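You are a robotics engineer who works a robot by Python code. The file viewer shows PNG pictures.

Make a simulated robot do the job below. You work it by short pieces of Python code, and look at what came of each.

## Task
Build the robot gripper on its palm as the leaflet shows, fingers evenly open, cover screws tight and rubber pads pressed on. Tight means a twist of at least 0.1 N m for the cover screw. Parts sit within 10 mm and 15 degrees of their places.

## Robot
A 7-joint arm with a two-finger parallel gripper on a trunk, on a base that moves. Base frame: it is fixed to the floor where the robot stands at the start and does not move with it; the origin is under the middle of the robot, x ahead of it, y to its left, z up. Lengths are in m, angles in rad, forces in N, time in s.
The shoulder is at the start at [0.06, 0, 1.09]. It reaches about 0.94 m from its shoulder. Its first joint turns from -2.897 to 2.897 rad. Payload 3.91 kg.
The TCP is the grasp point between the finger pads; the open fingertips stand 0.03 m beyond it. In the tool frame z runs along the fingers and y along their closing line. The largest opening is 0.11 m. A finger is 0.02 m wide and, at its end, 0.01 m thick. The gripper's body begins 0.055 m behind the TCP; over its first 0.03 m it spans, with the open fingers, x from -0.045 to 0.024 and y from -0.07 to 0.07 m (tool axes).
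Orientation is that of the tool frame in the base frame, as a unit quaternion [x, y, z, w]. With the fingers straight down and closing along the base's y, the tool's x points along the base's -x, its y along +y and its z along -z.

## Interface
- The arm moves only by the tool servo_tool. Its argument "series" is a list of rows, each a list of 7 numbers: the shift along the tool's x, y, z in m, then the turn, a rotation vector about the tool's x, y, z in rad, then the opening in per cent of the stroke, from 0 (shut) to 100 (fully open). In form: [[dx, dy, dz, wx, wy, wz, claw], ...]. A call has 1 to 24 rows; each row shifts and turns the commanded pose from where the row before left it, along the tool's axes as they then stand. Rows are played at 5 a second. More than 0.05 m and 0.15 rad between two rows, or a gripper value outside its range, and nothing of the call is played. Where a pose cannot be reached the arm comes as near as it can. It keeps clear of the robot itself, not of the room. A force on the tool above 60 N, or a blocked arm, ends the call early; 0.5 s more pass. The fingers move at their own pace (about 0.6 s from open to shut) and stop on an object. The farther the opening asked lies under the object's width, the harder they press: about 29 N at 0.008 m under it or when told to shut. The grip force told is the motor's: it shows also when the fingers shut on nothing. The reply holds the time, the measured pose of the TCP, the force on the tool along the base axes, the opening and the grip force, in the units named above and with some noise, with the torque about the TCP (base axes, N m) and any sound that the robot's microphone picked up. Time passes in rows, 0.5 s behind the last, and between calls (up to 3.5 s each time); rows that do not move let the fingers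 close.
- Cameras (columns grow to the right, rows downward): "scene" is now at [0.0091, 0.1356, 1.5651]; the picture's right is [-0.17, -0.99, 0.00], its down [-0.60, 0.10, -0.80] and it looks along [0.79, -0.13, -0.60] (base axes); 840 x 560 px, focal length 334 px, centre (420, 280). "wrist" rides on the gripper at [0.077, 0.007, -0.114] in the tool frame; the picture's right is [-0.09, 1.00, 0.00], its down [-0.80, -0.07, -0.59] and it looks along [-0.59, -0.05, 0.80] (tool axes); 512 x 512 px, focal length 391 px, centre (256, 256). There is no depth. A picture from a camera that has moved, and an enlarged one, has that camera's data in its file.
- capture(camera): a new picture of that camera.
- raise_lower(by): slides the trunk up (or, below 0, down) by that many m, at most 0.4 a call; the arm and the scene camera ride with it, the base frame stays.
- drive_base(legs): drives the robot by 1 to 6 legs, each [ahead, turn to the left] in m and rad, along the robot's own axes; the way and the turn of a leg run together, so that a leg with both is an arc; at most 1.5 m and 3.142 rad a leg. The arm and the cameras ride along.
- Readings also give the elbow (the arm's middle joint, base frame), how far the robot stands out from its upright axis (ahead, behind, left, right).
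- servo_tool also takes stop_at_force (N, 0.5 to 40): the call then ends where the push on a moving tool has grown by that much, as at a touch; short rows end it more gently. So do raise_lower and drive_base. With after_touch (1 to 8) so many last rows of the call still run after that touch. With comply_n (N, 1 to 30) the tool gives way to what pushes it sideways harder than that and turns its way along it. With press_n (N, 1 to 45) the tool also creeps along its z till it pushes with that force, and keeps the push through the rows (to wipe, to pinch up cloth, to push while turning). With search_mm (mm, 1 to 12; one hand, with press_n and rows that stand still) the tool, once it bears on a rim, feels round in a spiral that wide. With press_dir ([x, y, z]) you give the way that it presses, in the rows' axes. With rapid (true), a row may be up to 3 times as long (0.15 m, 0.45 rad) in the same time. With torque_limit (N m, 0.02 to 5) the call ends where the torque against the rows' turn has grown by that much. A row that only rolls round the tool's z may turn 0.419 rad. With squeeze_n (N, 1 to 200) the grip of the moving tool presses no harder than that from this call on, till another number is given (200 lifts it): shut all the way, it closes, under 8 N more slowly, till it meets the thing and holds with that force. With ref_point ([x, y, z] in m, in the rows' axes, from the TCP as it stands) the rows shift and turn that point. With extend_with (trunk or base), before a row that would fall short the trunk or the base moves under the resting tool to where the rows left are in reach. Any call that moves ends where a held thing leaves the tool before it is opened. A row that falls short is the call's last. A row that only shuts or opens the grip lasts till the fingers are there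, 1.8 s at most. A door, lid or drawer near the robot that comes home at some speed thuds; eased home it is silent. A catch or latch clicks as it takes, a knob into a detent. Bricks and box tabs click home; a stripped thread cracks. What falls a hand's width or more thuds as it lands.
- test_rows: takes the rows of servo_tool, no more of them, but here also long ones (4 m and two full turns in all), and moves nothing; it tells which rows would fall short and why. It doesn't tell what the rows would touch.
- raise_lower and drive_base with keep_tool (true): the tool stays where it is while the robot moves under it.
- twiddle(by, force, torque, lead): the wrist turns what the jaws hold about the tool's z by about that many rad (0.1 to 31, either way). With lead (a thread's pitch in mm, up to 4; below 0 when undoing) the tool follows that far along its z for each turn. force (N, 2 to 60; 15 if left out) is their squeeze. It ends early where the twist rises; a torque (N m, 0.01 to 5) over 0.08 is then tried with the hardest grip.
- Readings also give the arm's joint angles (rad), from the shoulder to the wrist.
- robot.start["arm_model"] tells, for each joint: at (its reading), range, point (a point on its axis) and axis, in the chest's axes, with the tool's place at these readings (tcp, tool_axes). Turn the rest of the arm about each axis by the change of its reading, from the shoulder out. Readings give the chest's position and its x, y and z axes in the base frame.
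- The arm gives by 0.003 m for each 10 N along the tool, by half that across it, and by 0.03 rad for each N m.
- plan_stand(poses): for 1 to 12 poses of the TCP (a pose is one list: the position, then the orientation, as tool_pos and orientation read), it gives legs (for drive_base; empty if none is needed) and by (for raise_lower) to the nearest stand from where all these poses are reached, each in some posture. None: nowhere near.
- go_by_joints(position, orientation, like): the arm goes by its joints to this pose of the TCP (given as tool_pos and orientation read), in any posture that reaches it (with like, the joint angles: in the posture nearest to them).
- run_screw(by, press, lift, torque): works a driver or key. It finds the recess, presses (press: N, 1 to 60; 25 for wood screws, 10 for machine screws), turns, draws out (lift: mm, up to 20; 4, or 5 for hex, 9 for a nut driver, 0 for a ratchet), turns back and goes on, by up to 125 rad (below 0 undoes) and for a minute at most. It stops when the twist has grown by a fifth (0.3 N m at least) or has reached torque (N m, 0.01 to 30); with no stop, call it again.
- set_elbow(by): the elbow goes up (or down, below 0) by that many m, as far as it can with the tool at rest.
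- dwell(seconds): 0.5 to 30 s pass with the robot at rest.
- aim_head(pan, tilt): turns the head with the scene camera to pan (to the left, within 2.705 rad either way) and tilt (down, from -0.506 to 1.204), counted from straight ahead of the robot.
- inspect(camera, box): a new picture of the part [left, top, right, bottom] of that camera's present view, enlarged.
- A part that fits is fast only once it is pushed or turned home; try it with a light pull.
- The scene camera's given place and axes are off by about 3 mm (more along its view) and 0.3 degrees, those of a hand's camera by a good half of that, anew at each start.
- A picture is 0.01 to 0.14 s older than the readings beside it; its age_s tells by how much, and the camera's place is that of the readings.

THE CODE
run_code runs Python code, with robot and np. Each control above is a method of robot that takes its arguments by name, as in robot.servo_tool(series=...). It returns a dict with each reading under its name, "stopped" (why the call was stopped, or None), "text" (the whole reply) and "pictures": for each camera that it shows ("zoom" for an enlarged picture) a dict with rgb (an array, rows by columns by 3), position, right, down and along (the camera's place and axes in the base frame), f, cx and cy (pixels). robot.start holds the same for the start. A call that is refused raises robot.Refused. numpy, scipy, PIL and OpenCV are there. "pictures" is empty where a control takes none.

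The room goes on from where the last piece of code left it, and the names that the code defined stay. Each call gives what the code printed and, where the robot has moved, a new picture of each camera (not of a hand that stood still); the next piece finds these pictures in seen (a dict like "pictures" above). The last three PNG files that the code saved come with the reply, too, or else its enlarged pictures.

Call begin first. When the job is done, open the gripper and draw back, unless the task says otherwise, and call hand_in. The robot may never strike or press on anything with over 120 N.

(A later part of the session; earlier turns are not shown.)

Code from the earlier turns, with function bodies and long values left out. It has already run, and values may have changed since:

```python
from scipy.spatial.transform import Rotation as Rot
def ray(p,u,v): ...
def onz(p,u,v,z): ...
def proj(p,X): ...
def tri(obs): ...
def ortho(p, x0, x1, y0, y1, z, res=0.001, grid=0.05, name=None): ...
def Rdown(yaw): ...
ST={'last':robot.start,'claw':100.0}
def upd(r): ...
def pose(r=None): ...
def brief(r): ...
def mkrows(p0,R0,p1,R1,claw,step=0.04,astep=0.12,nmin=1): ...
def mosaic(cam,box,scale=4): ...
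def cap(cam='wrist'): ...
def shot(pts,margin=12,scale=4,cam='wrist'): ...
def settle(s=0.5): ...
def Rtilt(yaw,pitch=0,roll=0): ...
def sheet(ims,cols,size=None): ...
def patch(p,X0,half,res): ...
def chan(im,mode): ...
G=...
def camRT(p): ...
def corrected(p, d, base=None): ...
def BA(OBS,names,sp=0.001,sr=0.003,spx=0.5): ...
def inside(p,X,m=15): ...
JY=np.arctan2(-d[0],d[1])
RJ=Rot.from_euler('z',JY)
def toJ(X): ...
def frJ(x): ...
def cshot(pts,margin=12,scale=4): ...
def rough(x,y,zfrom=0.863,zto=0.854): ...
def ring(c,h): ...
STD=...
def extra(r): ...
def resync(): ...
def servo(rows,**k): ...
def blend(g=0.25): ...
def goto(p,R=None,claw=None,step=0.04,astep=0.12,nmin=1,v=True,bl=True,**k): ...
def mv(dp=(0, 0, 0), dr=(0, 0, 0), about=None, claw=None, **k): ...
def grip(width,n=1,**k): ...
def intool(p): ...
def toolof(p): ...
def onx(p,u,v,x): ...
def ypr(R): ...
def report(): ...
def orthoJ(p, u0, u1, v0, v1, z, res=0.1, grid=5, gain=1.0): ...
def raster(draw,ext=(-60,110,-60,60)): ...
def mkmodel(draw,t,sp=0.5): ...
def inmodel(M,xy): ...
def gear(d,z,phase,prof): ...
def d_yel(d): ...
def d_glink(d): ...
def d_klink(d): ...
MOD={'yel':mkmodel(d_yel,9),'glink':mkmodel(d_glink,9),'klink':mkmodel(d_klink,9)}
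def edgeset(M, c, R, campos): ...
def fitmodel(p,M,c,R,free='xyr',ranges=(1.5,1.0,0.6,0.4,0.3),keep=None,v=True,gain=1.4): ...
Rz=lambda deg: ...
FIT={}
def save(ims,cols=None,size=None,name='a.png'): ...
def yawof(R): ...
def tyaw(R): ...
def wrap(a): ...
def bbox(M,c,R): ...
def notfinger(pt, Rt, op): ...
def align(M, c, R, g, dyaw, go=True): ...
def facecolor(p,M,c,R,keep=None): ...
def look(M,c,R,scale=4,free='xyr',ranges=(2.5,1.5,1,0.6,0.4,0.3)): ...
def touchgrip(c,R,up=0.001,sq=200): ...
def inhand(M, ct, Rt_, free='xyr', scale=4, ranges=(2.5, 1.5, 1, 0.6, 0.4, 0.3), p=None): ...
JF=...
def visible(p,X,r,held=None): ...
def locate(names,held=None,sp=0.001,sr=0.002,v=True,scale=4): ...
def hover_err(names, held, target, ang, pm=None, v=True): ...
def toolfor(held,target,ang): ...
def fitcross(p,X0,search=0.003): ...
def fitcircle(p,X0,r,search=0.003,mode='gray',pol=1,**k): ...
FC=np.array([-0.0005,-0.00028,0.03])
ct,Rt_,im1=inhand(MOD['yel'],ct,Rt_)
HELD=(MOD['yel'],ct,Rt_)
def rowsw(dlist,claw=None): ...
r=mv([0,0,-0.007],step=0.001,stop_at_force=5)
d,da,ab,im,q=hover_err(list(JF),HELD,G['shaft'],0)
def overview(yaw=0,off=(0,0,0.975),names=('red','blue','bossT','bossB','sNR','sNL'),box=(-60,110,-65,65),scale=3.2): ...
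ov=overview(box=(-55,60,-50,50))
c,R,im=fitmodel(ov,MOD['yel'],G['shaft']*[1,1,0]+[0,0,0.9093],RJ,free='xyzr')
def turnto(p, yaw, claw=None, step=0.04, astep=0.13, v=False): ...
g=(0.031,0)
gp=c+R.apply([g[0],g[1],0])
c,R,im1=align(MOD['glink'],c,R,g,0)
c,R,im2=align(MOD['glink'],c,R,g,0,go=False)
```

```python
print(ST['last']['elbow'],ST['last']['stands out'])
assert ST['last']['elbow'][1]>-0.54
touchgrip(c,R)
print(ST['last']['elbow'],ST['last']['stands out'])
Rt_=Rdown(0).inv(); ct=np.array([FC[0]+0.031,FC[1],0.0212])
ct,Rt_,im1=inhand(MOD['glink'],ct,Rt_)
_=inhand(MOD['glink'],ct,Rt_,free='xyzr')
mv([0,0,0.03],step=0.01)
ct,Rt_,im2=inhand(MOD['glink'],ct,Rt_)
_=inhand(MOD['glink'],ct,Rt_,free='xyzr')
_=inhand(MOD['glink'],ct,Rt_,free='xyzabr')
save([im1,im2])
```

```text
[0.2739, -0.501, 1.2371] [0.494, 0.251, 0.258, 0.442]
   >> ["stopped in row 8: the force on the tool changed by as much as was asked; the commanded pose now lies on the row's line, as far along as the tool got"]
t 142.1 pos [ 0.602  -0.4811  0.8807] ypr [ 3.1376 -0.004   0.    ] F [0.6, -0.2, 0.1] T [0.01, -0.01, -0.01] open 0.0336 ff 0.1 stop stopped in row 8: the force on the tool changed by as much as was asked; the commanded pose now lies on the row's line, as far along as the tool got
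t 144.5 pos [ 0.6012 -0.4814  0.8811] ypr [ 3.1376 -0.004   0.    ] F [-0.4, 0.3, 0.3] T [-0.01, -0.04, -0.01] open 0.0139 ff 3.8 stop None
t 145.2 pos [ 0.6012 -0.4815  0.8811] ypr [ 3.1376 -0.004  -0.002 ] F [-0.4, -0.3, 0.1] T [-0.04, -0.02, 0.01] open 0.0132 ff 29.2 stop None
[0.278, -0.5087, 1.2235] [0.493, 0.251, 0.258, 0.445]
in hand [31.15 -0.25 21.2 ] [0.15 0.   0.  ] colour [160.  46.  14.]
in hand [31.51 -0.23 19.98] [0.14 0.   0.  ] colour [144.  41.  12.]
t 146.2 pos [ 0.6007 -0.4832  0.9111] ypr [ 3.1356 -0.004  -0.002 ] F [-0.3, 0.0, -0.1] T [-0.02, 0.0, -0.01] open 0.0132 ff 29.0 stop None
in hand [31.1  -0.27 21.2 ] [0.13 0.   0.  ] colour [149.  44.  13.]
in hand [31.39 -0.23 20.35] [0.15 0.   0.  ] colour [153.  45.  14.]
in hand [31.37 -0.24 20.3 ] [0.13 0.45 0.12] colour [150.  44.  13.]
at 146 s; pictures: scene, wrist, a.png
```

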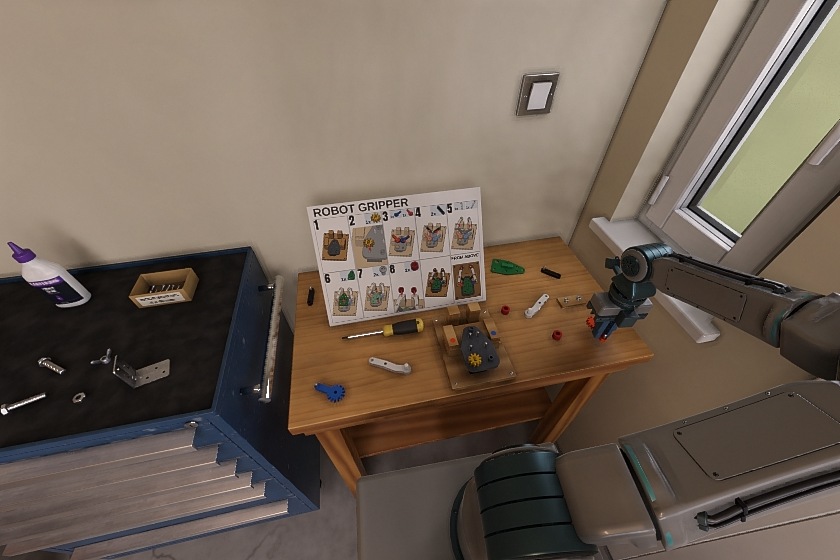

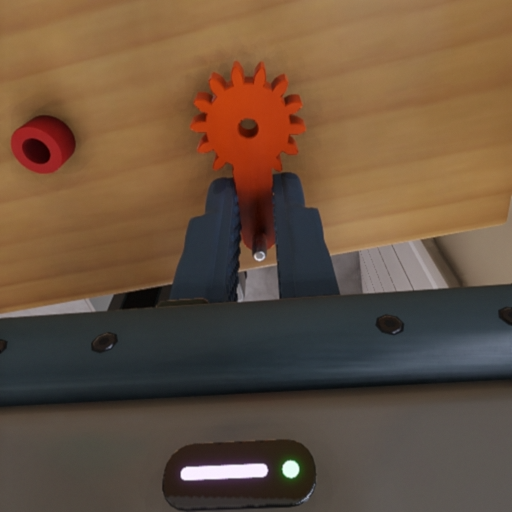

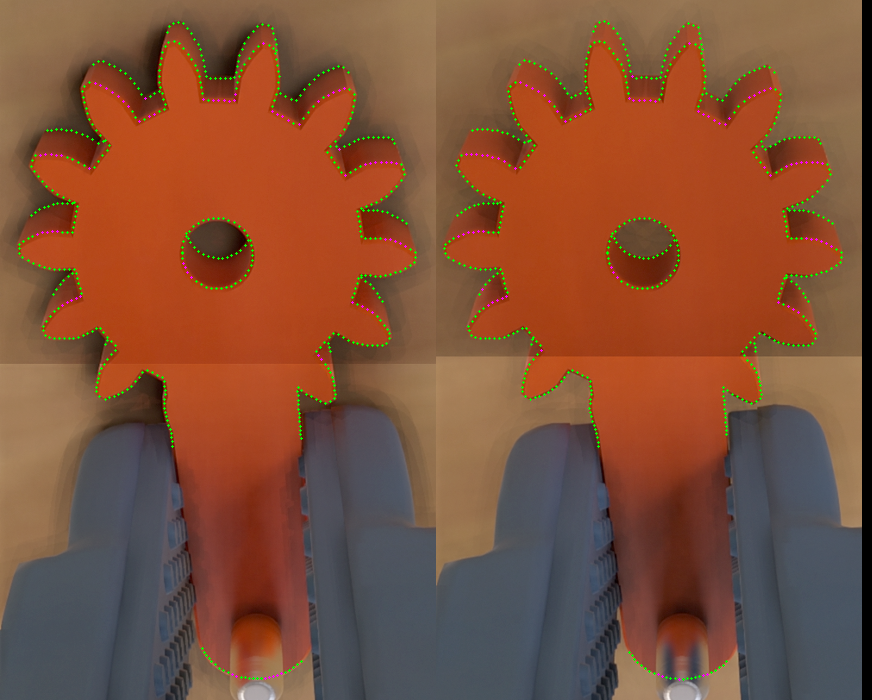

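```python
G['pinL']=frJ([0,0.01765,0.9164]);G['pinR']=frJ([0,-0.01765,0.9164])
ct[2]=0.0207; ct,Rt_,im2=inhand(MOD['glink'],ct,Rt_); HELD=(MOD['glink'],ct,Rt_)
pt,Rt=toolfor(HELD,G['pinL']+[0,0,0.004],45)
mv([0,0,0.08],v=False)
turnto(pt*[1,1,0]+[0,0,0.995],tyaw(Rt),v=True); print(ST['last']['joint angles'],ST['last']['elbow'])
goto(pt,Rt,step=0.012); settle()
ct,Rt_,im1=inhand(MOD['glink'],ct,Rt_); HELD=(MOD['glink'],ct,Rt_)
def fine(HELD,target,ang,names,n=4,tol=0.0004,atol=0.004):
    for k in range(n):
        d,da,ab,im,q=hover_err(names,HELD,target,ang,v=(k==0))
        if (np.linalg.norm(d)<tol and abs(da)<atol) or k==n-1: break
        mv(d*0.85,[0,0,da],about=ab,v=False)
    return d,im,q
d,im,q=fine(HELD,G['pinL'],45,list(JF))
save([im1,im],2)
```

```text
in hand [31.28 -0.25 20.7 ] [0.13 0.   0.  ] colour [149.  44.  13.]
t 151.1 pos [ 0.5902 -0.139   0.9935] ypr [ 0.9183  0.0009 -0.0018] F [-0.2, 0.3, 0.5] T [0.02, -0.03, 0.01] open 0.0132 ff 28.8 stop None
[1.075, 0.426, 1.187, 2.304, -0.593, 0.761, -0.297] [0.3622, -0.2747, 1.4298]
t 152.3 pos [ 0.5906 -0.1379  0.9497] ypr [ 0.9228 -0.     -0.0045] F [0.9, 0.2, 0.2] T [-0.01, -0.06, -0.01] open 0.0132 ff 28.9 stop None
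in hand [31.35 -0.34 20.7 ] [0.2 0.  0. ] colour [181.  54.  11.]
locate ['blue', 'bossT', 'pinR', 'upL', 'upR', 'sNL'] corr [ 0.95  0.13  0.6   0.17  0.16 -0.49] res mm [ 0.01  0.01 -0.   -0.04 -0.11 -0.03 -0.03 -0.05 -0.02  0.01 -0.01  0.03]
part bottom J [ -0.16  17.3  919.39] yaw J 45.38 err J [0.16 0.35] lean [-0.02 -0.17]
part bottom J [ -0.19  17.38 919.27] yaw J 45.09 err J [0.19 0.27] lean [ 0.03 -0.18]
at 153 s; pictures: scene, wrist, a.png
```

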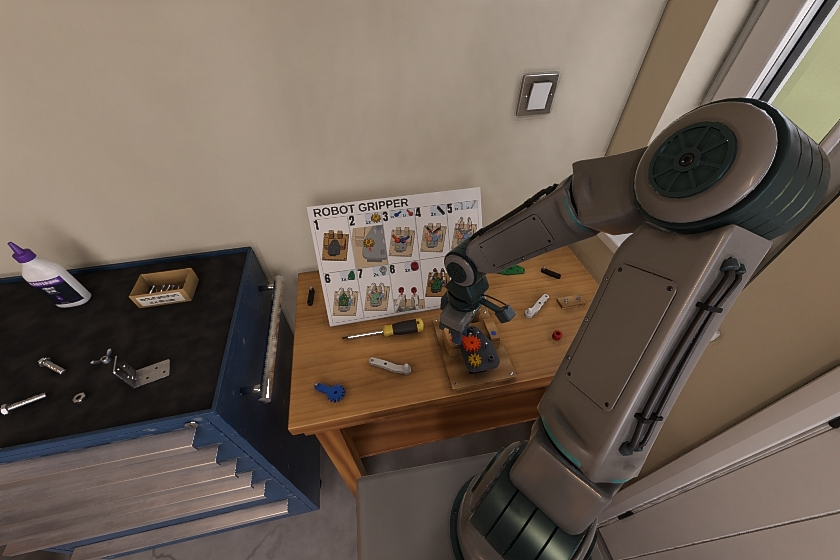

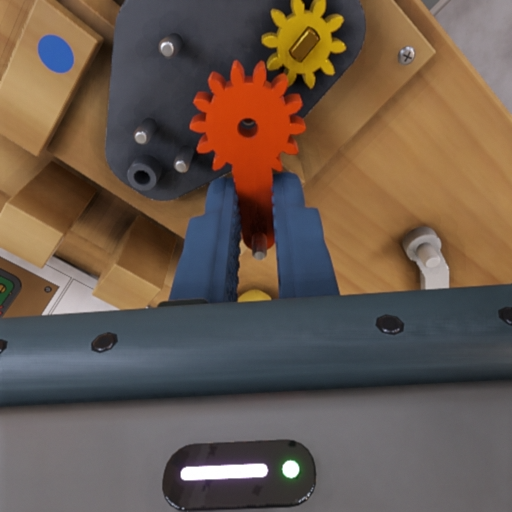

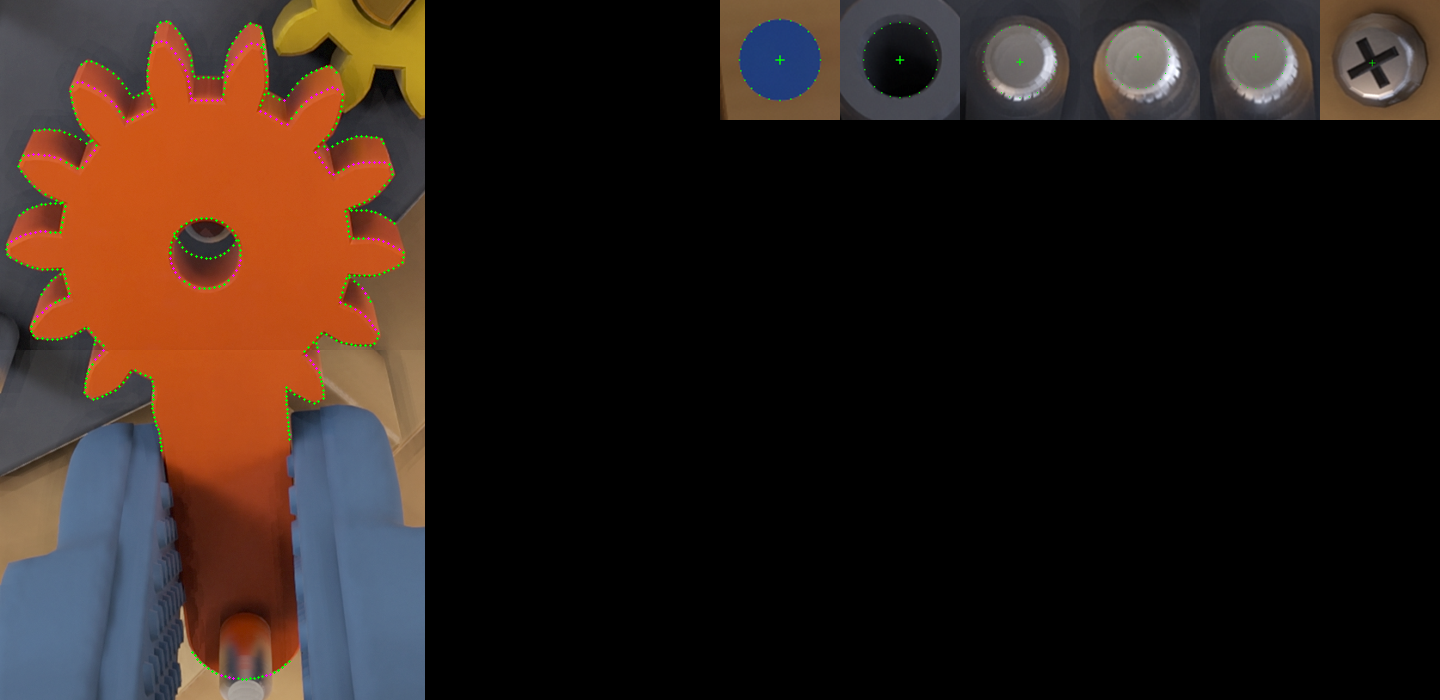

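```python
r=mv([0,0,-0.008],step=0.001,stop_at_force=2.5)
names=['blue','bossT','pinR','upR','sNL']
d,da,ab,im,q=hover_err(names,HELD,G['pinL'],45)
if not r['stopped']:
    d,im,q=fine(HELD,G['pinL'],45,names,n=3)
    r=mv([0,0,-0.015],step=0.001,stop_at_force=3)
    d,da,ab,im,q=hover_err(names,HELD,G['pinL'],45)
_,_,im1=inhand(MOD['glink'],ct,Rt_,free='xyzabr')
m=cshot([G['pinL'],G['shaft']],margin=50,scale=4)
save([im1,m['rgb']],2)
```

```text
>> ["stopped in row 8: the force on the tool changed by as much as was asked; the commanded pose now lies on the row's line, as far along as the tool got"]
t 155.4 pos [ 0.5915 -0.1366  0.9445] ypr [ 0.9139 -0.     -0.0045] F [1.4, -0.3, 0.4] T [0.01, -0.02, 0.0] open 0.0132 ff 28.9 stop stopped in row 8: the force on the tool changed by as much as was asked; the commanded pose now lies on the row's line, as far along as the tool got
locate ['blue', 'bossT', 'pinR', 'upR', 'sNL'] corr [ 0.11 -0.12  0.72 -0.26 -0.43 -0.35] res mm [ 0.01  0.01 -0.02 -0.06 -0.07 -0.03  0.15  0.21 -0.02  0.02]
part bottom J [ -0.08  17.66 913.91] yaw J 44.88 err J [ 0.08 -0.01] lean [ 0.02 -0.17]
in hand [31.64 -0.25 19.54] [0.14 0.94 0.07] colour [177.  53.  11.]
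at 155 s; pictures: scene, wrist, a.png
```

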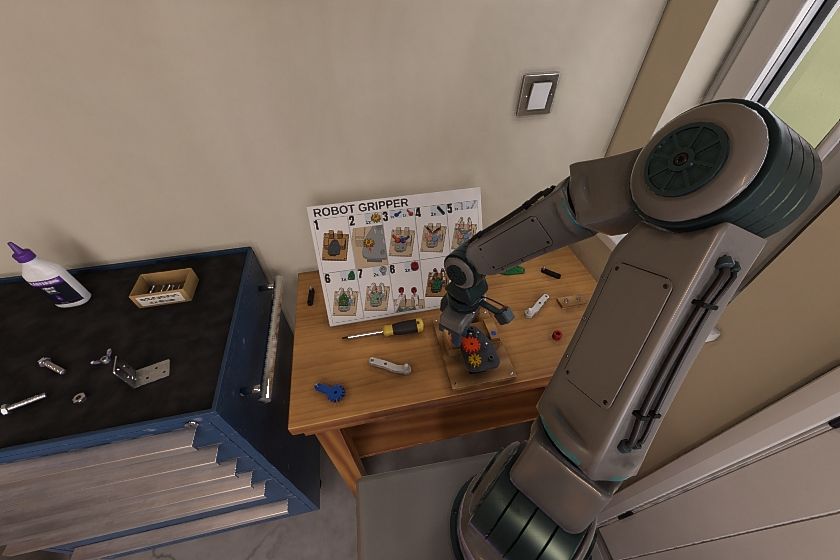

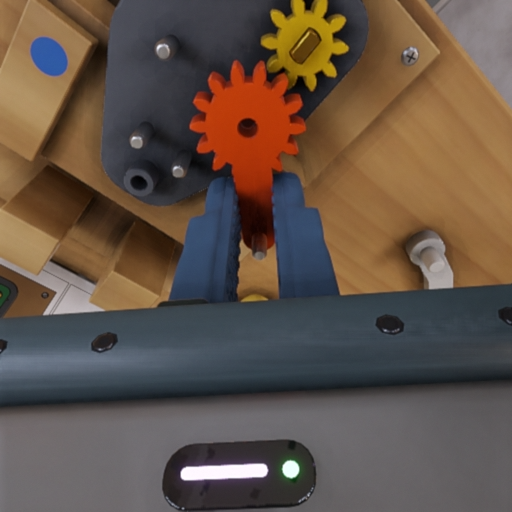

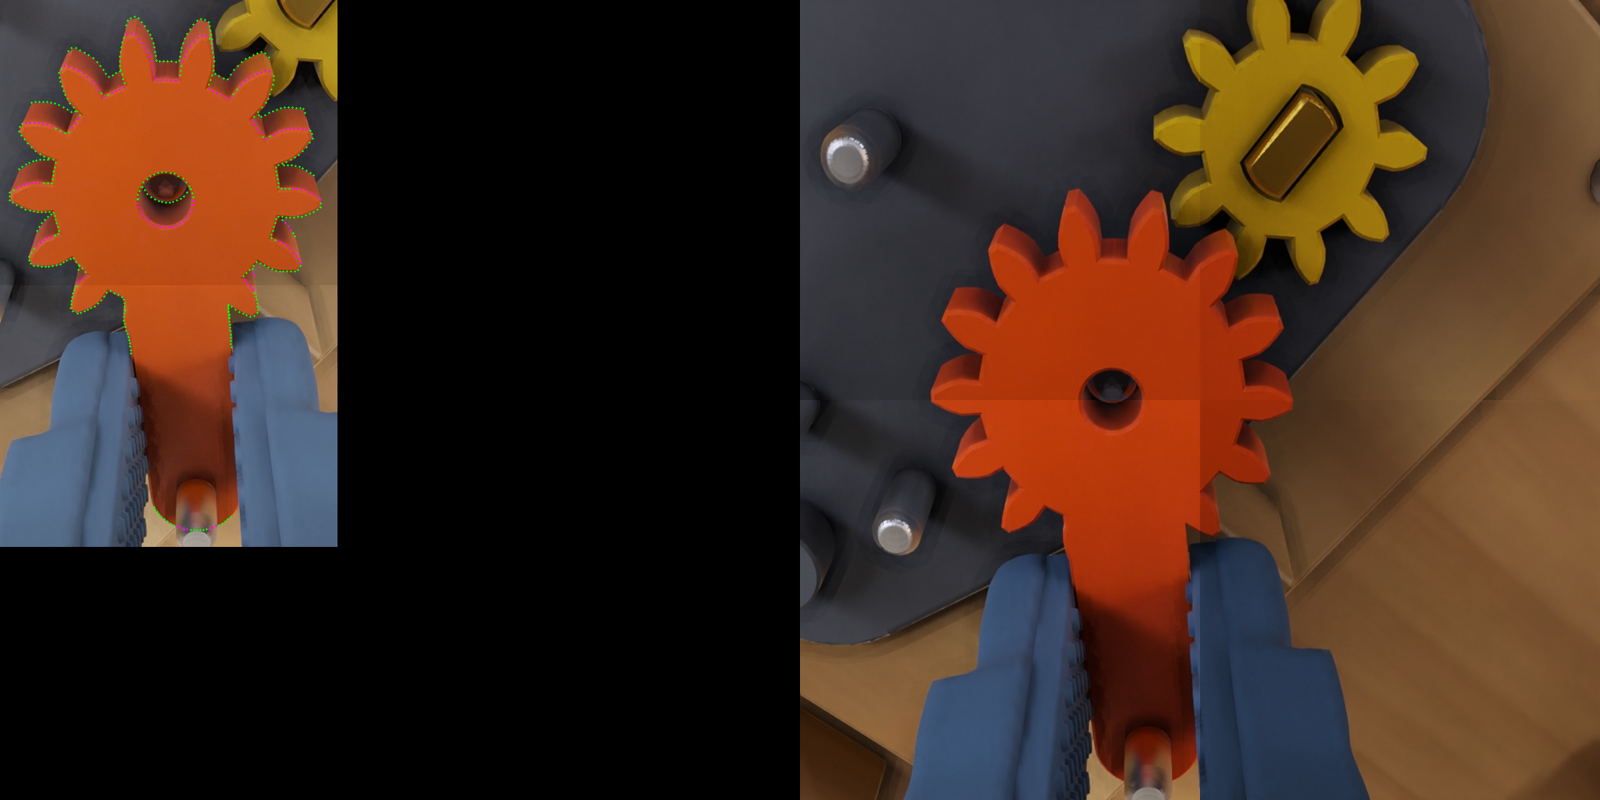

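```python
r=mv([0,0,-0.003],step=0.001,stop_at_force=4)
d,da,ab,im,q=hover_err(names,HELD,G['pinL'],45)
r=mv([0,0,-0.015],step=0.001,stop_at_force=4)
d,da,ab,im,q=hover_err(names,HELD,G['pinL'],45)
_,_,im1=inhand(MOD['glink'],ct,Rt_,free='xyzabr')
m=cshot([G['pinL'],G['shaft']],margin=50,scale=4)
save([m['rgb']],size=800)
```

```text
>> ["stopped in row 3: the force on the tool changed by as much as was asked; the commanded pose now lies on the row's line, as far along as the tool got"]
t 156.5 pos [ 0.5915 -0.1365  0.9445] ypr [ 0.9139 -0.     -0.0045] F [0.6, -0.1, -0.1] T [0.0, -0.04, 0.01] open 0.0132 ff 28.3 stop stopped in row 3: the force on the tool changed by as much as was asked; the commanded pose now lies on the row's line, as far along as the tool got
locate ['blue', 'bossT', 'pinR', 'upR', 'sNL'] corr [ 0.1  -0.16  0.73 -0.03 -0.55 -0.48] res mm [ 0.02  0.01 -0.02 -0.05 -0.05 -0.01 -0.01  0.02 -0.02  0.03]
part bottom J [ -0.08  17.68 913.86] yaw J 44.90 err J [ 0.08 -0.03] lean [ 0.04 -0.19]
   >> ["stopped in row 15: the force on the tool changed by as much as was asked; the commanded pose now lies on the row's line, as far along as the tool got"]
t 160.2 pos [ 0.5923 -0.1386  0.9304] ypr [ 0.9139 -0.     -0.0045] F [-0.1, -0.6, 0.2] T [-0.02, 0.0, 0.04] open 0.0132 ff 28.8 stop stopped in row 15: the force on the tool changed by as much as was asked; the commanded pose now lies on the row's line, as far along as the tool got
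locate ['blue', 'bossT', 'pinR', 'upR', 'sNL'] corr [ 1.33 -0.82 -0.45  0.34  0.34  0.87] res mm [ 0.02  0.   -0.02 -0.03 -0.09  0.01 -0.02  0.03  0.    0.01]
part bottom J [ -0.04  17.81 899.84] yaw J 44.89 err J [ 0.04 -0.16] lean [ 0.03 -0.2 ]
in hand [31.74 -0.25 19.28] [0.2  0.9  0.08] colour [162.  48.   9.]
at 160 s; pictures: scene, wrist, a.png
```

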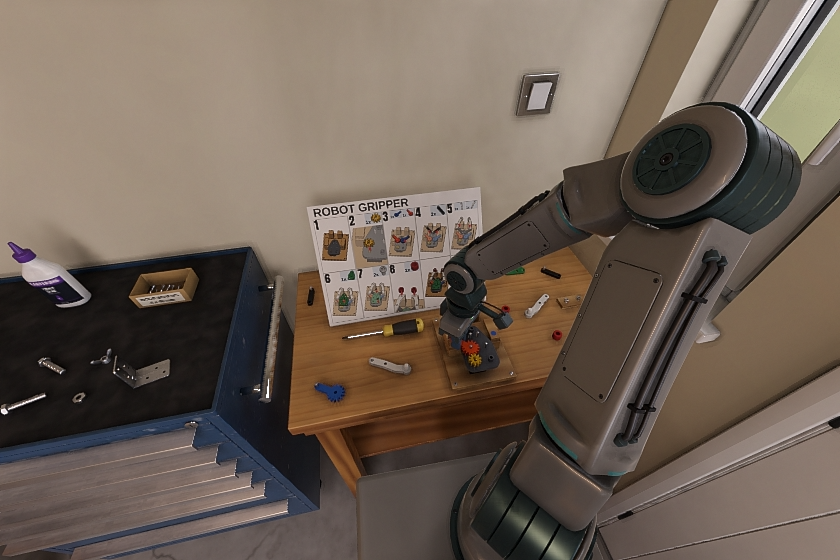

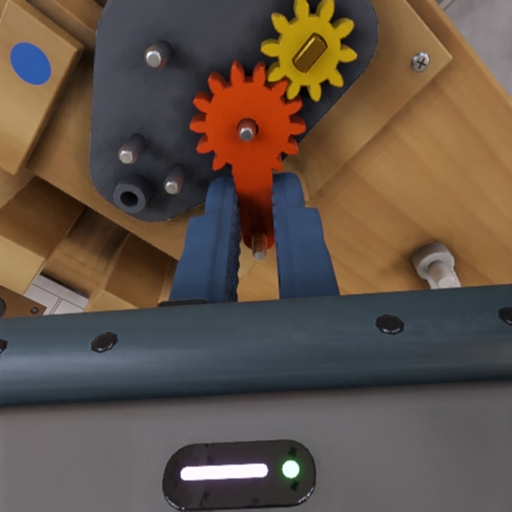

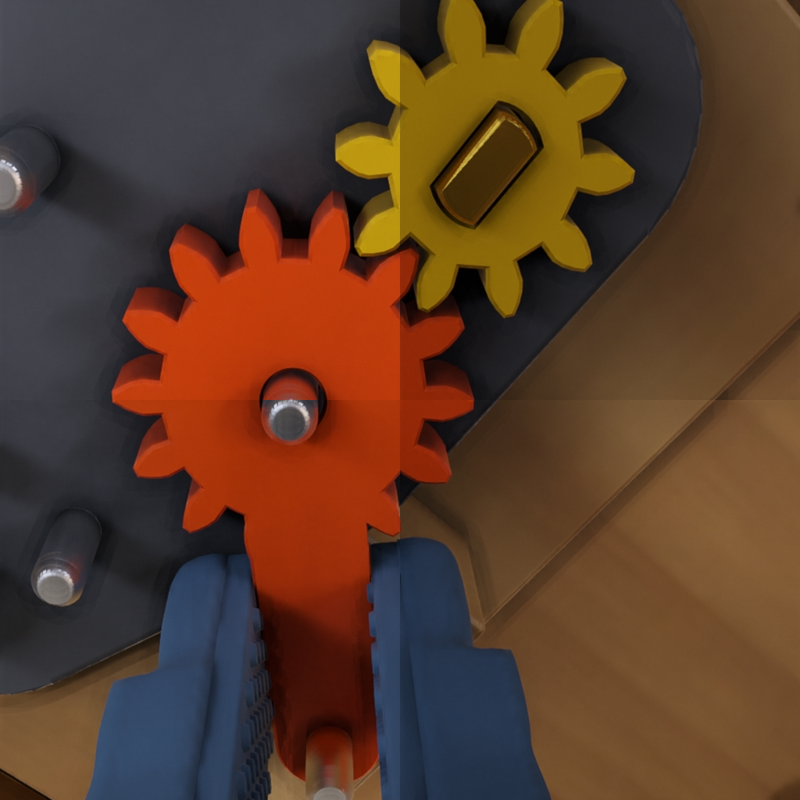

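```python
grip(0.020,n=2)
mv([0,0,0.035],step=0.008)
mv([0,0,0.015],v=False)
ov=overview(box=(-55,60,-50,60)); ST['yaw']=JY
def fitJ(ov,M,c,ang,z,free='xyr',keep=None,**k):
    c=np.array(c,float).copy(); c[2]=z
    c,R,im=fitmodel(ov,M,c,Rz(ang)*RJ,free=free,v=False,keep=keep,**k); print('J',(toJ(c)*1000).round(2),'ang %.2f'%np.degrees(wrap(yawof(R)-JY))); return c,R,im
cR,RR,im=fitJ(ov,MOD['glink'],G['pinL'],45,0.9094); fitJ(ov,MOD['glink'],G['pinL'],45,0.9094,free='xyzr'); fitJ(ov,MOD['yel'],G['shaft'],0,0.9094)
o1=orthoJ(ov,-55,70,-60,60,909.4,res=0.18,grid=10)
c,R=FIT['blu'][0]; c=np.array([c[0],c[1],0.8593]); g=(0.031,0); gp=c+R.apply([g[0],g[1],0])
mv([0,0,0.02],v=False)
turnto([gp[0],gp[1],0.98],yawof(R),claw=30,v=True); print(ST['last']['joint angles'],ST['last']['elbow'])
goto([gp[0],gp[1],0.912],step=0.015); settle()
c,R,im1=align(MOD['glink'],c,R,g,0)
c,R,im2=align(MOD['glink'],c,R,g,0,go=False)
save([o1,im2])
```

```text
t 160.9 pos [ 0.5923 -0.1386  0.9303] ypr [ 0.9139 -0.     -0.0045] F [-0.2, 0.1, -0.3] T [-0.04, 0.0, -0.01] open 0.0197 ff 0.1 stop None
t 162.3 pos [ 0.5916 -0.1377  0.9675] ypr [ 0.9112 -0.     -0.0045] F [-0.2, 0.4, -0.5] T [-0.03, -0.01, -0.02] open 0.0197 ff 0.1 stop None
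locate ['blue', 'bossT', 'bossB', 'sNR'] corr [-0.11 -0.05 -0.02  0.96  0.88 -1.11] res mm [ 0.01 -0.01 -0.01 -0.02 -0.06  0.08  0.01  0.01]
J [ -0.06  17.66 909.4 ] ang 45.04
J [ -0.68  17.61 910.85] ang 45.01
J [-30.18  17.77 909.4 ] ang -0.06
t 168.1 pos [0.5268 0.1728 0.983 ] ypr [ 1.1605 -0.0022  0.0033] F [0.5, -0.2, 0.7] T [-0.04, 0.01, 0.02] open 0.0328 ff 0.0 stop None
[0.073, 0.635, 1.061, 2.049, -0.723, 0.89, 0.326] [0.4788, -0.1112, 1.3855]
t 169.4 pos [0.5271 0.1706 0.9133] ypr [ 1.1594 -0.0005  0.0044] F [-0.6, 0.0, -0.1] T [-0.02, 0.0, 0.01] open 0.0328 ff 0.0 stop None
fit [515.1344 141.0683 859.3   ] [66.63  0.    0.  ] med 0.072
   colour [ 24.  55. 117.]
off [-1.08 -2.53  0.  ] dyaw 0.24 tipz 883.0 lean [-0.0037  0.0054]
fit [514.5727 140.2826 859.3   ] [66.55  0.    0.  ] med 0.065
   colour [ 25.  56. 119.]
off [0.32 0.31 0.  ] dyaw -0.27 tipz 881.2 lean [-0.0035  0.0054]
at 170 s; pictures: scene, wrist, a.png
```

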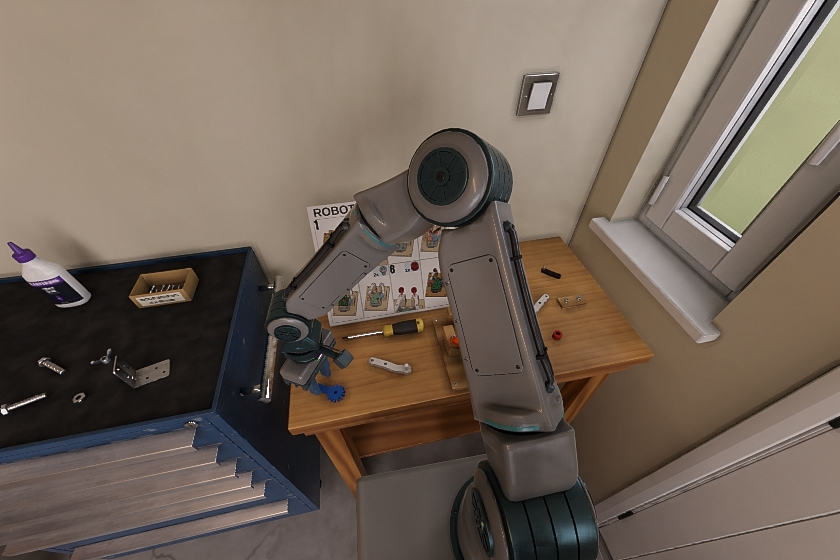

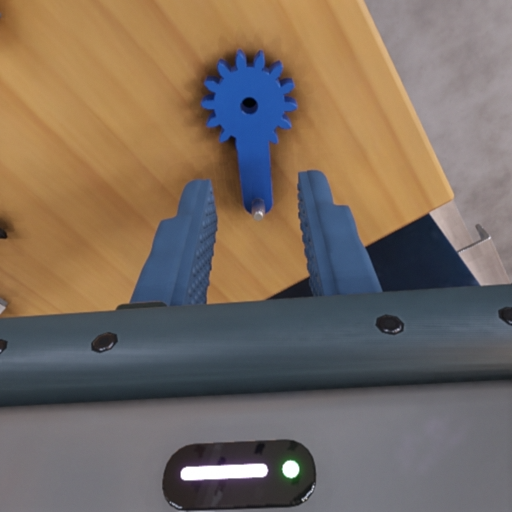

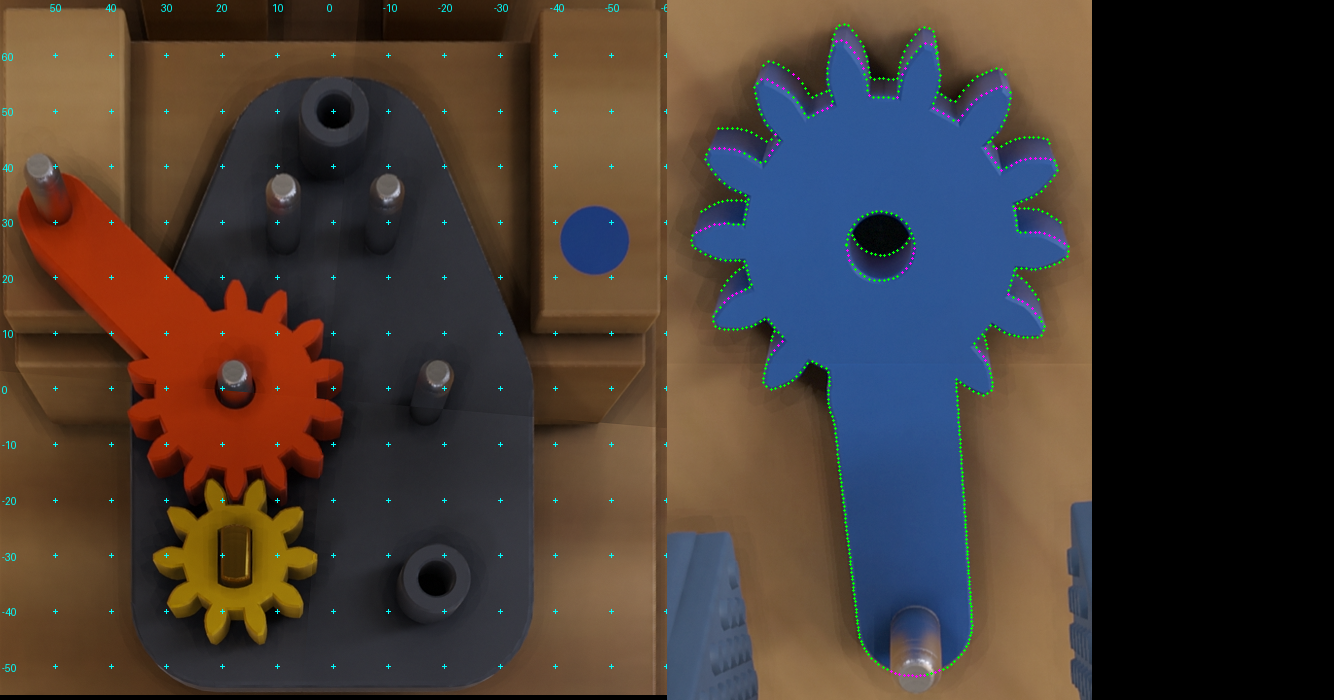

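```python
mv(dr=[0.0,0.0,0]) if False else None
touchgrip(c,R)
Rt_=Rdown(0).inv(); ct=np.array([FC[0]+0.031,FC[1],0.0208])
mv([0,0,0.03],step=0.01,v=False)
ct,Rt_,im2=inhand(MOD['glink'],ct,Rt_); _=inhand(MOD['glink'],ct,Rt_,free='xyzabr')
HELD=(MOD['glink'],ct,Rt_)
pt,Rt=toolfor(HELD,G['pinR']+[0,0,0.004],-45)
mv([0,0,0.085],v=False)
turnto(pt*[1,1,0]+[0,0,0.995],tyaw(Rt),v=True); print(ST['last']['joint angles'],ST['last']['elbow'])
goto(pt,Rt,step=0.012); settle()
ct,Rt_,im1=inhand(MOD['glink'],ct,Rt_); HELD=(MOD['glink'],ct,Rt_)
names=['bossT','bossB','pinL','upL','upR','sNR','sNL','sFL','sFR']
d,im,q=fine(HELD,G['pinR'],-45,names)
save([im1,im],2)
```

```text
>> ["stopped in row 6: the force on the tool changed by as much as was asked; the commanded pose now lies on the row's line, as far along as the tool got"]
t 173.5 pos [0.5256 0.1664 0.8799] ypr [ 1.1677 -0.0016  0.0061] F [-1.1, -0.9, -0.2] T [-0.05, -0.01, -0.01] open 0.0328 ff 0.0 stop stopped in row 6: the force on the tool changed by as much as was asked; the commanded pose now lies on the row's line, as far along as the tool got
t 175.7 pos [0.5263 0.1676 0.8824] ypr [ 1.1677 -0.0016  0.0061] F [-0.1, -0.4, 1.8] T [-0.03, 0.06, 0.0] open 0.0135 ff 5.9 stop None
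t 176.2 pos [0.5264 0.1676 0.8824] ypr [ 1.1677 -0.0016  0.0061] F [0.2, -1.0, 0.7] T [0.04, 0.0, 0.0] open 0.0129 ff 29.0 stop None
in hand [29.48 -0.23 20.8 ] [0.3 0.  0. ] colour [ 23.  54. 115.]
in hand [29.36 -0.23 21.09] [ 0.21  0.43 -0.27] colour [ 24.  56. 119.]
t 181.7 pos [ 0.6003 -0.2154  0.9973] ypr [-0.6618 -0.0038  0.0013] F [-0.4, -0.5, -0.1] T [0.0, -0.01, 0.01] open 0.0129 ff 28.6 stop None
[0.888, 0.276, 0.696, 2.255, -0.279, 0.688, 0.756] [0.3483, -0.2293, 1.4496]
t 183.0 pos [ 0.5979 -0.216   0.9509] ypr [-0.6599 -0.0038  0.0013] F [-0.9, 0.3, -1.0] T [-0.03, -0.04, 0.0] open 0.0129 ff 29.2 stop None
in hand [29.5  -0.25 20.8 ] [0.27 0.   0.  ] colour [ 28.  63. 129.]
locate ['bossT', 'bossB', 'pinL', 'upL', 'upR', 'sNR', 'sFR'] corr [-0.47  0.5   1.1   1.6   0.49 -0.47] res mm [-0.02 -0.03  0.07  0.21 -0.02 -0.03 -0.03 -0.   -0.02  0.05 -0.03 -0.03  0.03  0.  ]
part bottom J [ -1.07 -18.52 919.89] yaw J -45.08 err J [1.07 0.87] lean [-0.15  0.08]
part bottom J [ -0.76 -17.5  919.86] yaw J -45.06 err J [ 0.76 -0.15] lean [-0.16  0.08]
part bottom J [  0.61 -17.75 920.12] yaw J -45.07 err J [-0.61  0.1 ] lean [-0.13  0.05]
part bottom J [ -0.07 -17.51 919.91] yaw J -45.06 err J [ 0.07 -0.14] lean [-0.17  0.07]
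at 185 s; pictures: scene, wrist, a.png
```

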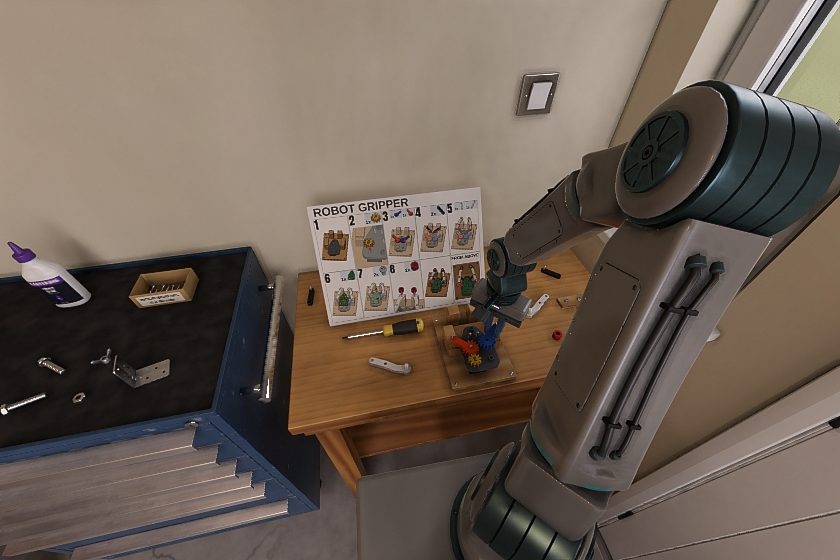

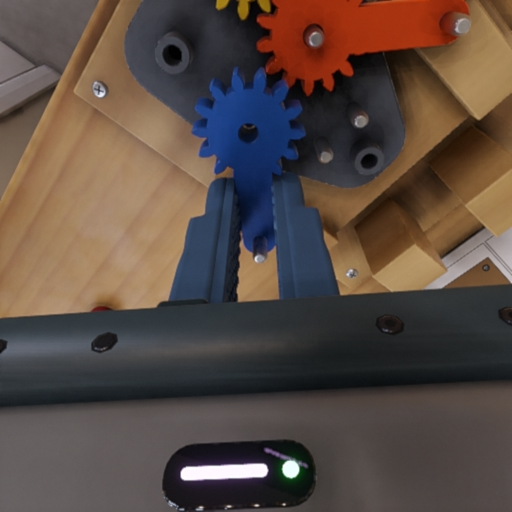

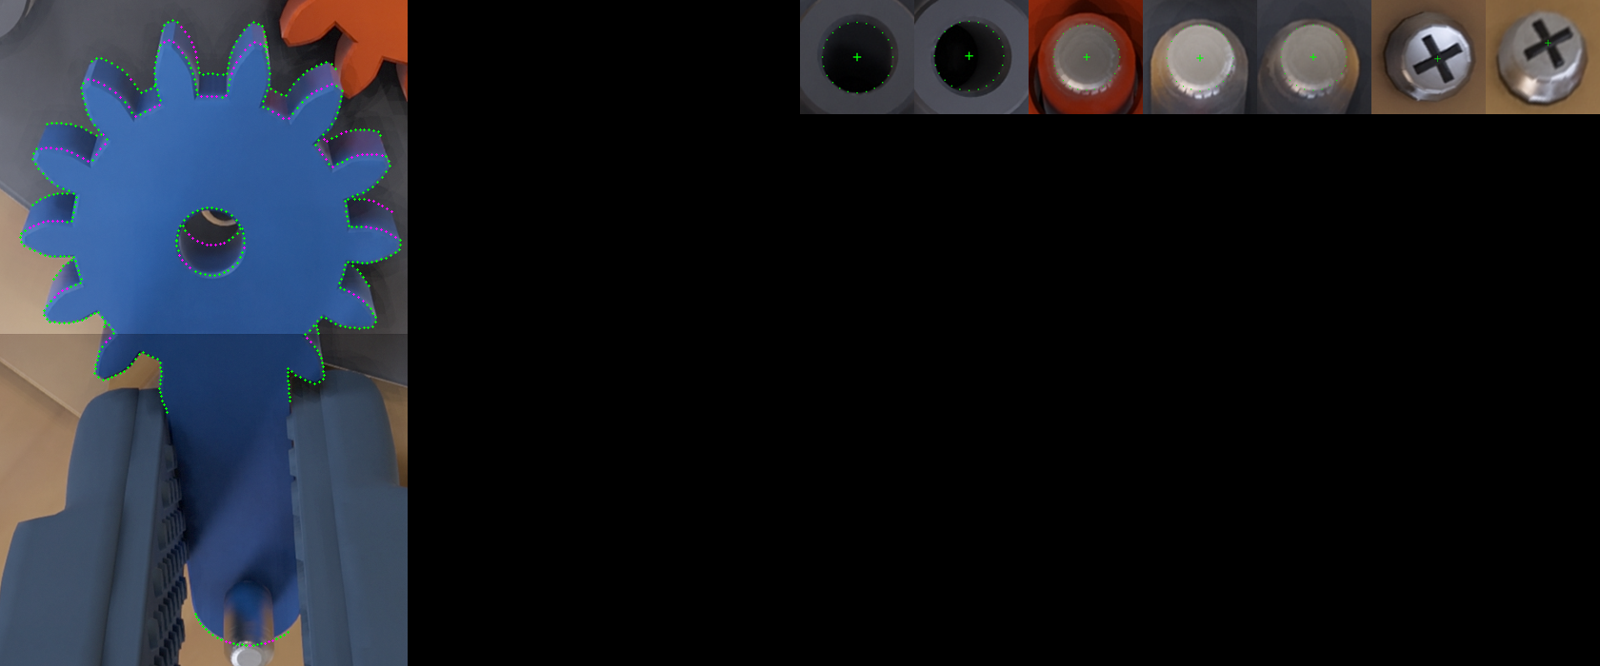

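```python
def extra(r):
    e=[l for l in r['text'].split('\n') if l.split(':')[0] not in STD]
    if e: print('   >>',[x[:45] if 'changed by as much' in x else x for x in e])
    return e
def brief(r):
    p,R=pose(r); e=(R*Rot.from_quat([0,1,0,0]).inv()).as_euler('ZYX')
    print('t',r['time'],'pos',p,'ypr',e.round(3),'F',r['wrist_force'],'T',r['wrist_torque'],'open',r['opening'],'ff',r['finger_force'],'STOP' if r['stopped'] else '')
def insert(HELD,target,ang,names,zseat,f=3.5,tries=4):
    for k in range(tries):
        M,ct,Rr=HELD; pt,Rt=pose(); zb=(pt+Rt.apply(ct))[2]-M['t']
        r=mv([0,0,-min(zb-zseat+0.004,0.024)],step=0.001,stop_at_force=f)
        d,da,ab,im,q=hover_err(names,HELD,target,ang,v=False); zb=(toolof(q)[0]+ab)[2]
        if zb<zseat+0.0015: print('seated'); return True
        if k<tries-1 and np.linalg.norm(d)>0.0003: mv(d*0.8+[0,0,0.0003],[0,0,da],about=ab,v=False)
    return False
ok=insert(HELD,G['pinR'],-45,names,0.9)
_,_,im1=inhand(MOD['glink'],ct,Rt_,free='xyzabr')
m=cshot([G['pinL'],G['pinR']],margin=50,scale=4)
save([m['rgb']],size=800)
```

```text
>> ['stopped in row 22: the force on the tool chan']
t 189.8 pos [ 0.6006 -0.214   0.9308] ypr [-0.658 -0.004  0.001] F [0.6, -1.1, 0.1] T [-0.01, -0.01, 0.03] open 0.0129 ff 29.0 STOP
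part bottom J [ -0.08 -17.26 900.75] yaw J -45.03 err J [ 0.08 -0.39] lean [-0.17  0.13]
seated
in hand [29.57 -0.25 20.45] [ 0.21  0.79 -0.06] colour [ 30.   64.  129.5]
at 190 s; pictures: scene, wrist, a.png
```

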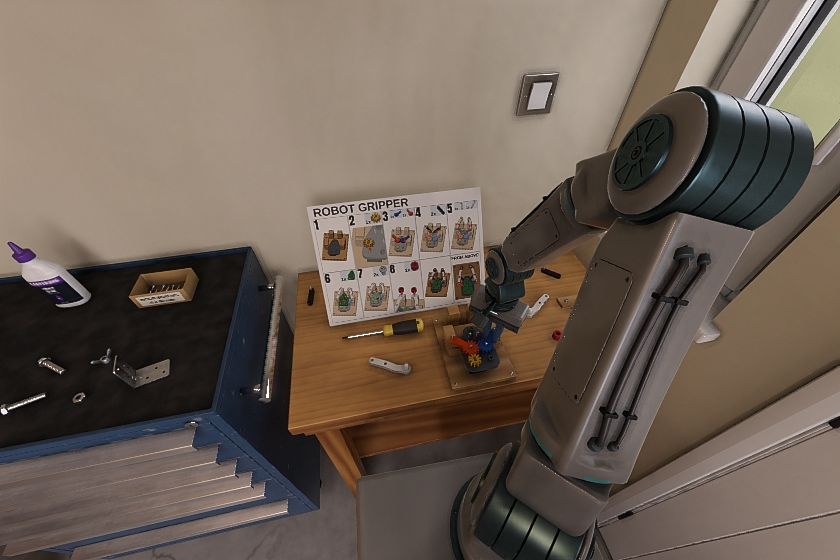

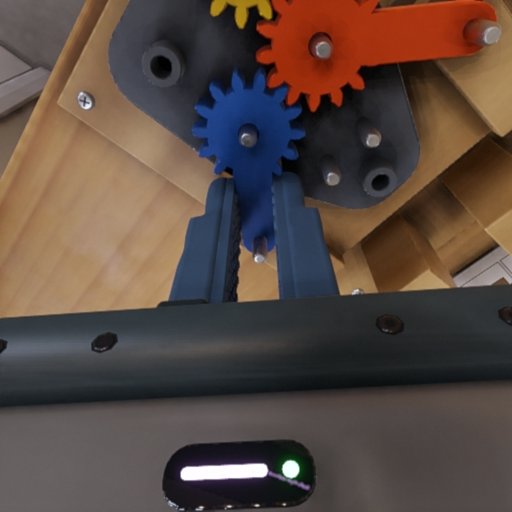

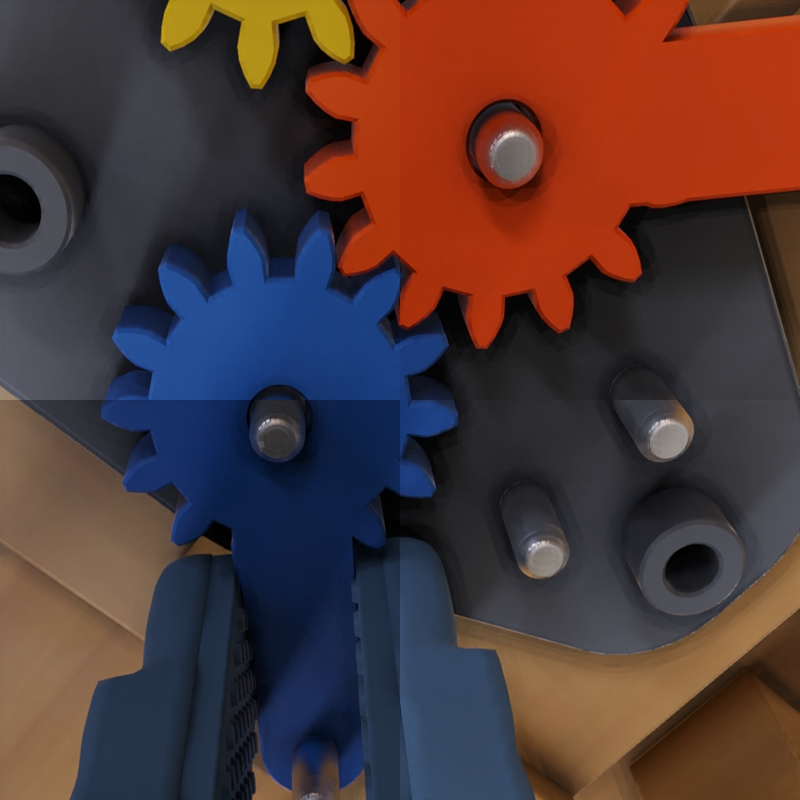

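```python
grip(0.020,n=2)
mv([0,0,0.035],step=0.008,v=False)
mv([0,0,0.015],v=False)
NM=('bossT','bossB','sNR','sNL','sFL','sFR','pinL','pinR','upL','upR')
ov=overview(box=(-55,60,-60,60),names=NM); ST['yaw']=JY
fitJ(ov,MOD['glink'],G['pinL'],45,0.9094); fitJ(ov,MOD['glink'],G['pinR'],-45,0.9094); fitJ(ov,MOD['yel'],G['shaft'],0,0.9094)
o1=orthoJ(ov,-55,70,-60,60,909.4,res=0.18,grid=10)
c,R=FIT['kR'][0]; c=np.array([c[0],c[1],0.8593]); g=(0.026,0); gp=c+R.apply([g[0],g[1],0])
mv([0,0,0.02],v=False)
turnto([0.68,-0.40,0.99],0.5,claw=30); print(ST['last']['elbow'])
turnto([gp[0],gp[1],0.97],yawof(R),claw=30,v=True); print(ST['last']['joint angles'],ST['last']['elbow'])
goto([gp[0],gp[1],0.912],step=0.015); settle()
c,R,im1=align(MOD['klink'],c,R,g,0)
c,R,im2=align(MOD['klink'],c,R,g,0,go=False)
save([o1,im2])
```

```text
t 190.6 pos [ 0.5998 -0.2132  0.9314] ypr [-0.658 -0.004  0.001] F [0.1, -0.1, 0.1] T [0.02, 0.0, -0.02] open 0.02 ff 0.1 
locate ['bossT', 'bossB', 'sNR', 'pinL', 'pinR', 'upL', 'upR'] corr [ 0.35  0.79  0.39  0.26  0.93 -0.81] res mm [ 0.02 -0.01 -0.05  0.11  0.02 -0.01 -0.   -0.07 -0.08 -0.07 -0.02 -0.04  0.03  0.01]
J [ -0.07  17.68 909.4 ] ang 45.02
J [  0.18 -17.46 909.4 ] ang -45.05
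J [-30.18  17.8  909.4 ] ang -0.08
[0.3767, -0.369, 1.3686]
t 198.8 pos [ 0.8428 -0.4547  0.9691] ypr [ 0.922 -0.002  0.008] F [0.3, 0.1, 0.4] T [0.01, 0.0, -0.02] open 0.0324 ff 0.0 
[0.887, 1.11, 0.808, 0.963, -0.73, 1.318, -1.059] [0.5043, -0.3828, 1.2361]
t 200.0 pos [ 0.8439 -0.4528  0.9112] ypr [ 0.92  -0.002  0.004] F [-0.2, 0.1, 0.2] T [-0.01, 0.01, 0.02] open 0.0324 ff 0.0 
fit [ 827.3131 -472.3928  859.3   ] [52.82  0.    0.  ] med 0.063
   colour [16. 15. 16.]
off [-2.15  1.03  0.  ] dyaw 0.04 tipz 880.8 lean [-0.0019  0.004 ]
fit [ 828.3982 -472.676   859.3   ] [52.87  0.    0.  ] med 0.073
   colour [17. 16. 18.]
off [0.03 0.22 0.  ] dyaw 0.14 tipz 882.1 lean [-0.0041  0.0045]
at 201 s; pictures: scene, wrist, a.png
```

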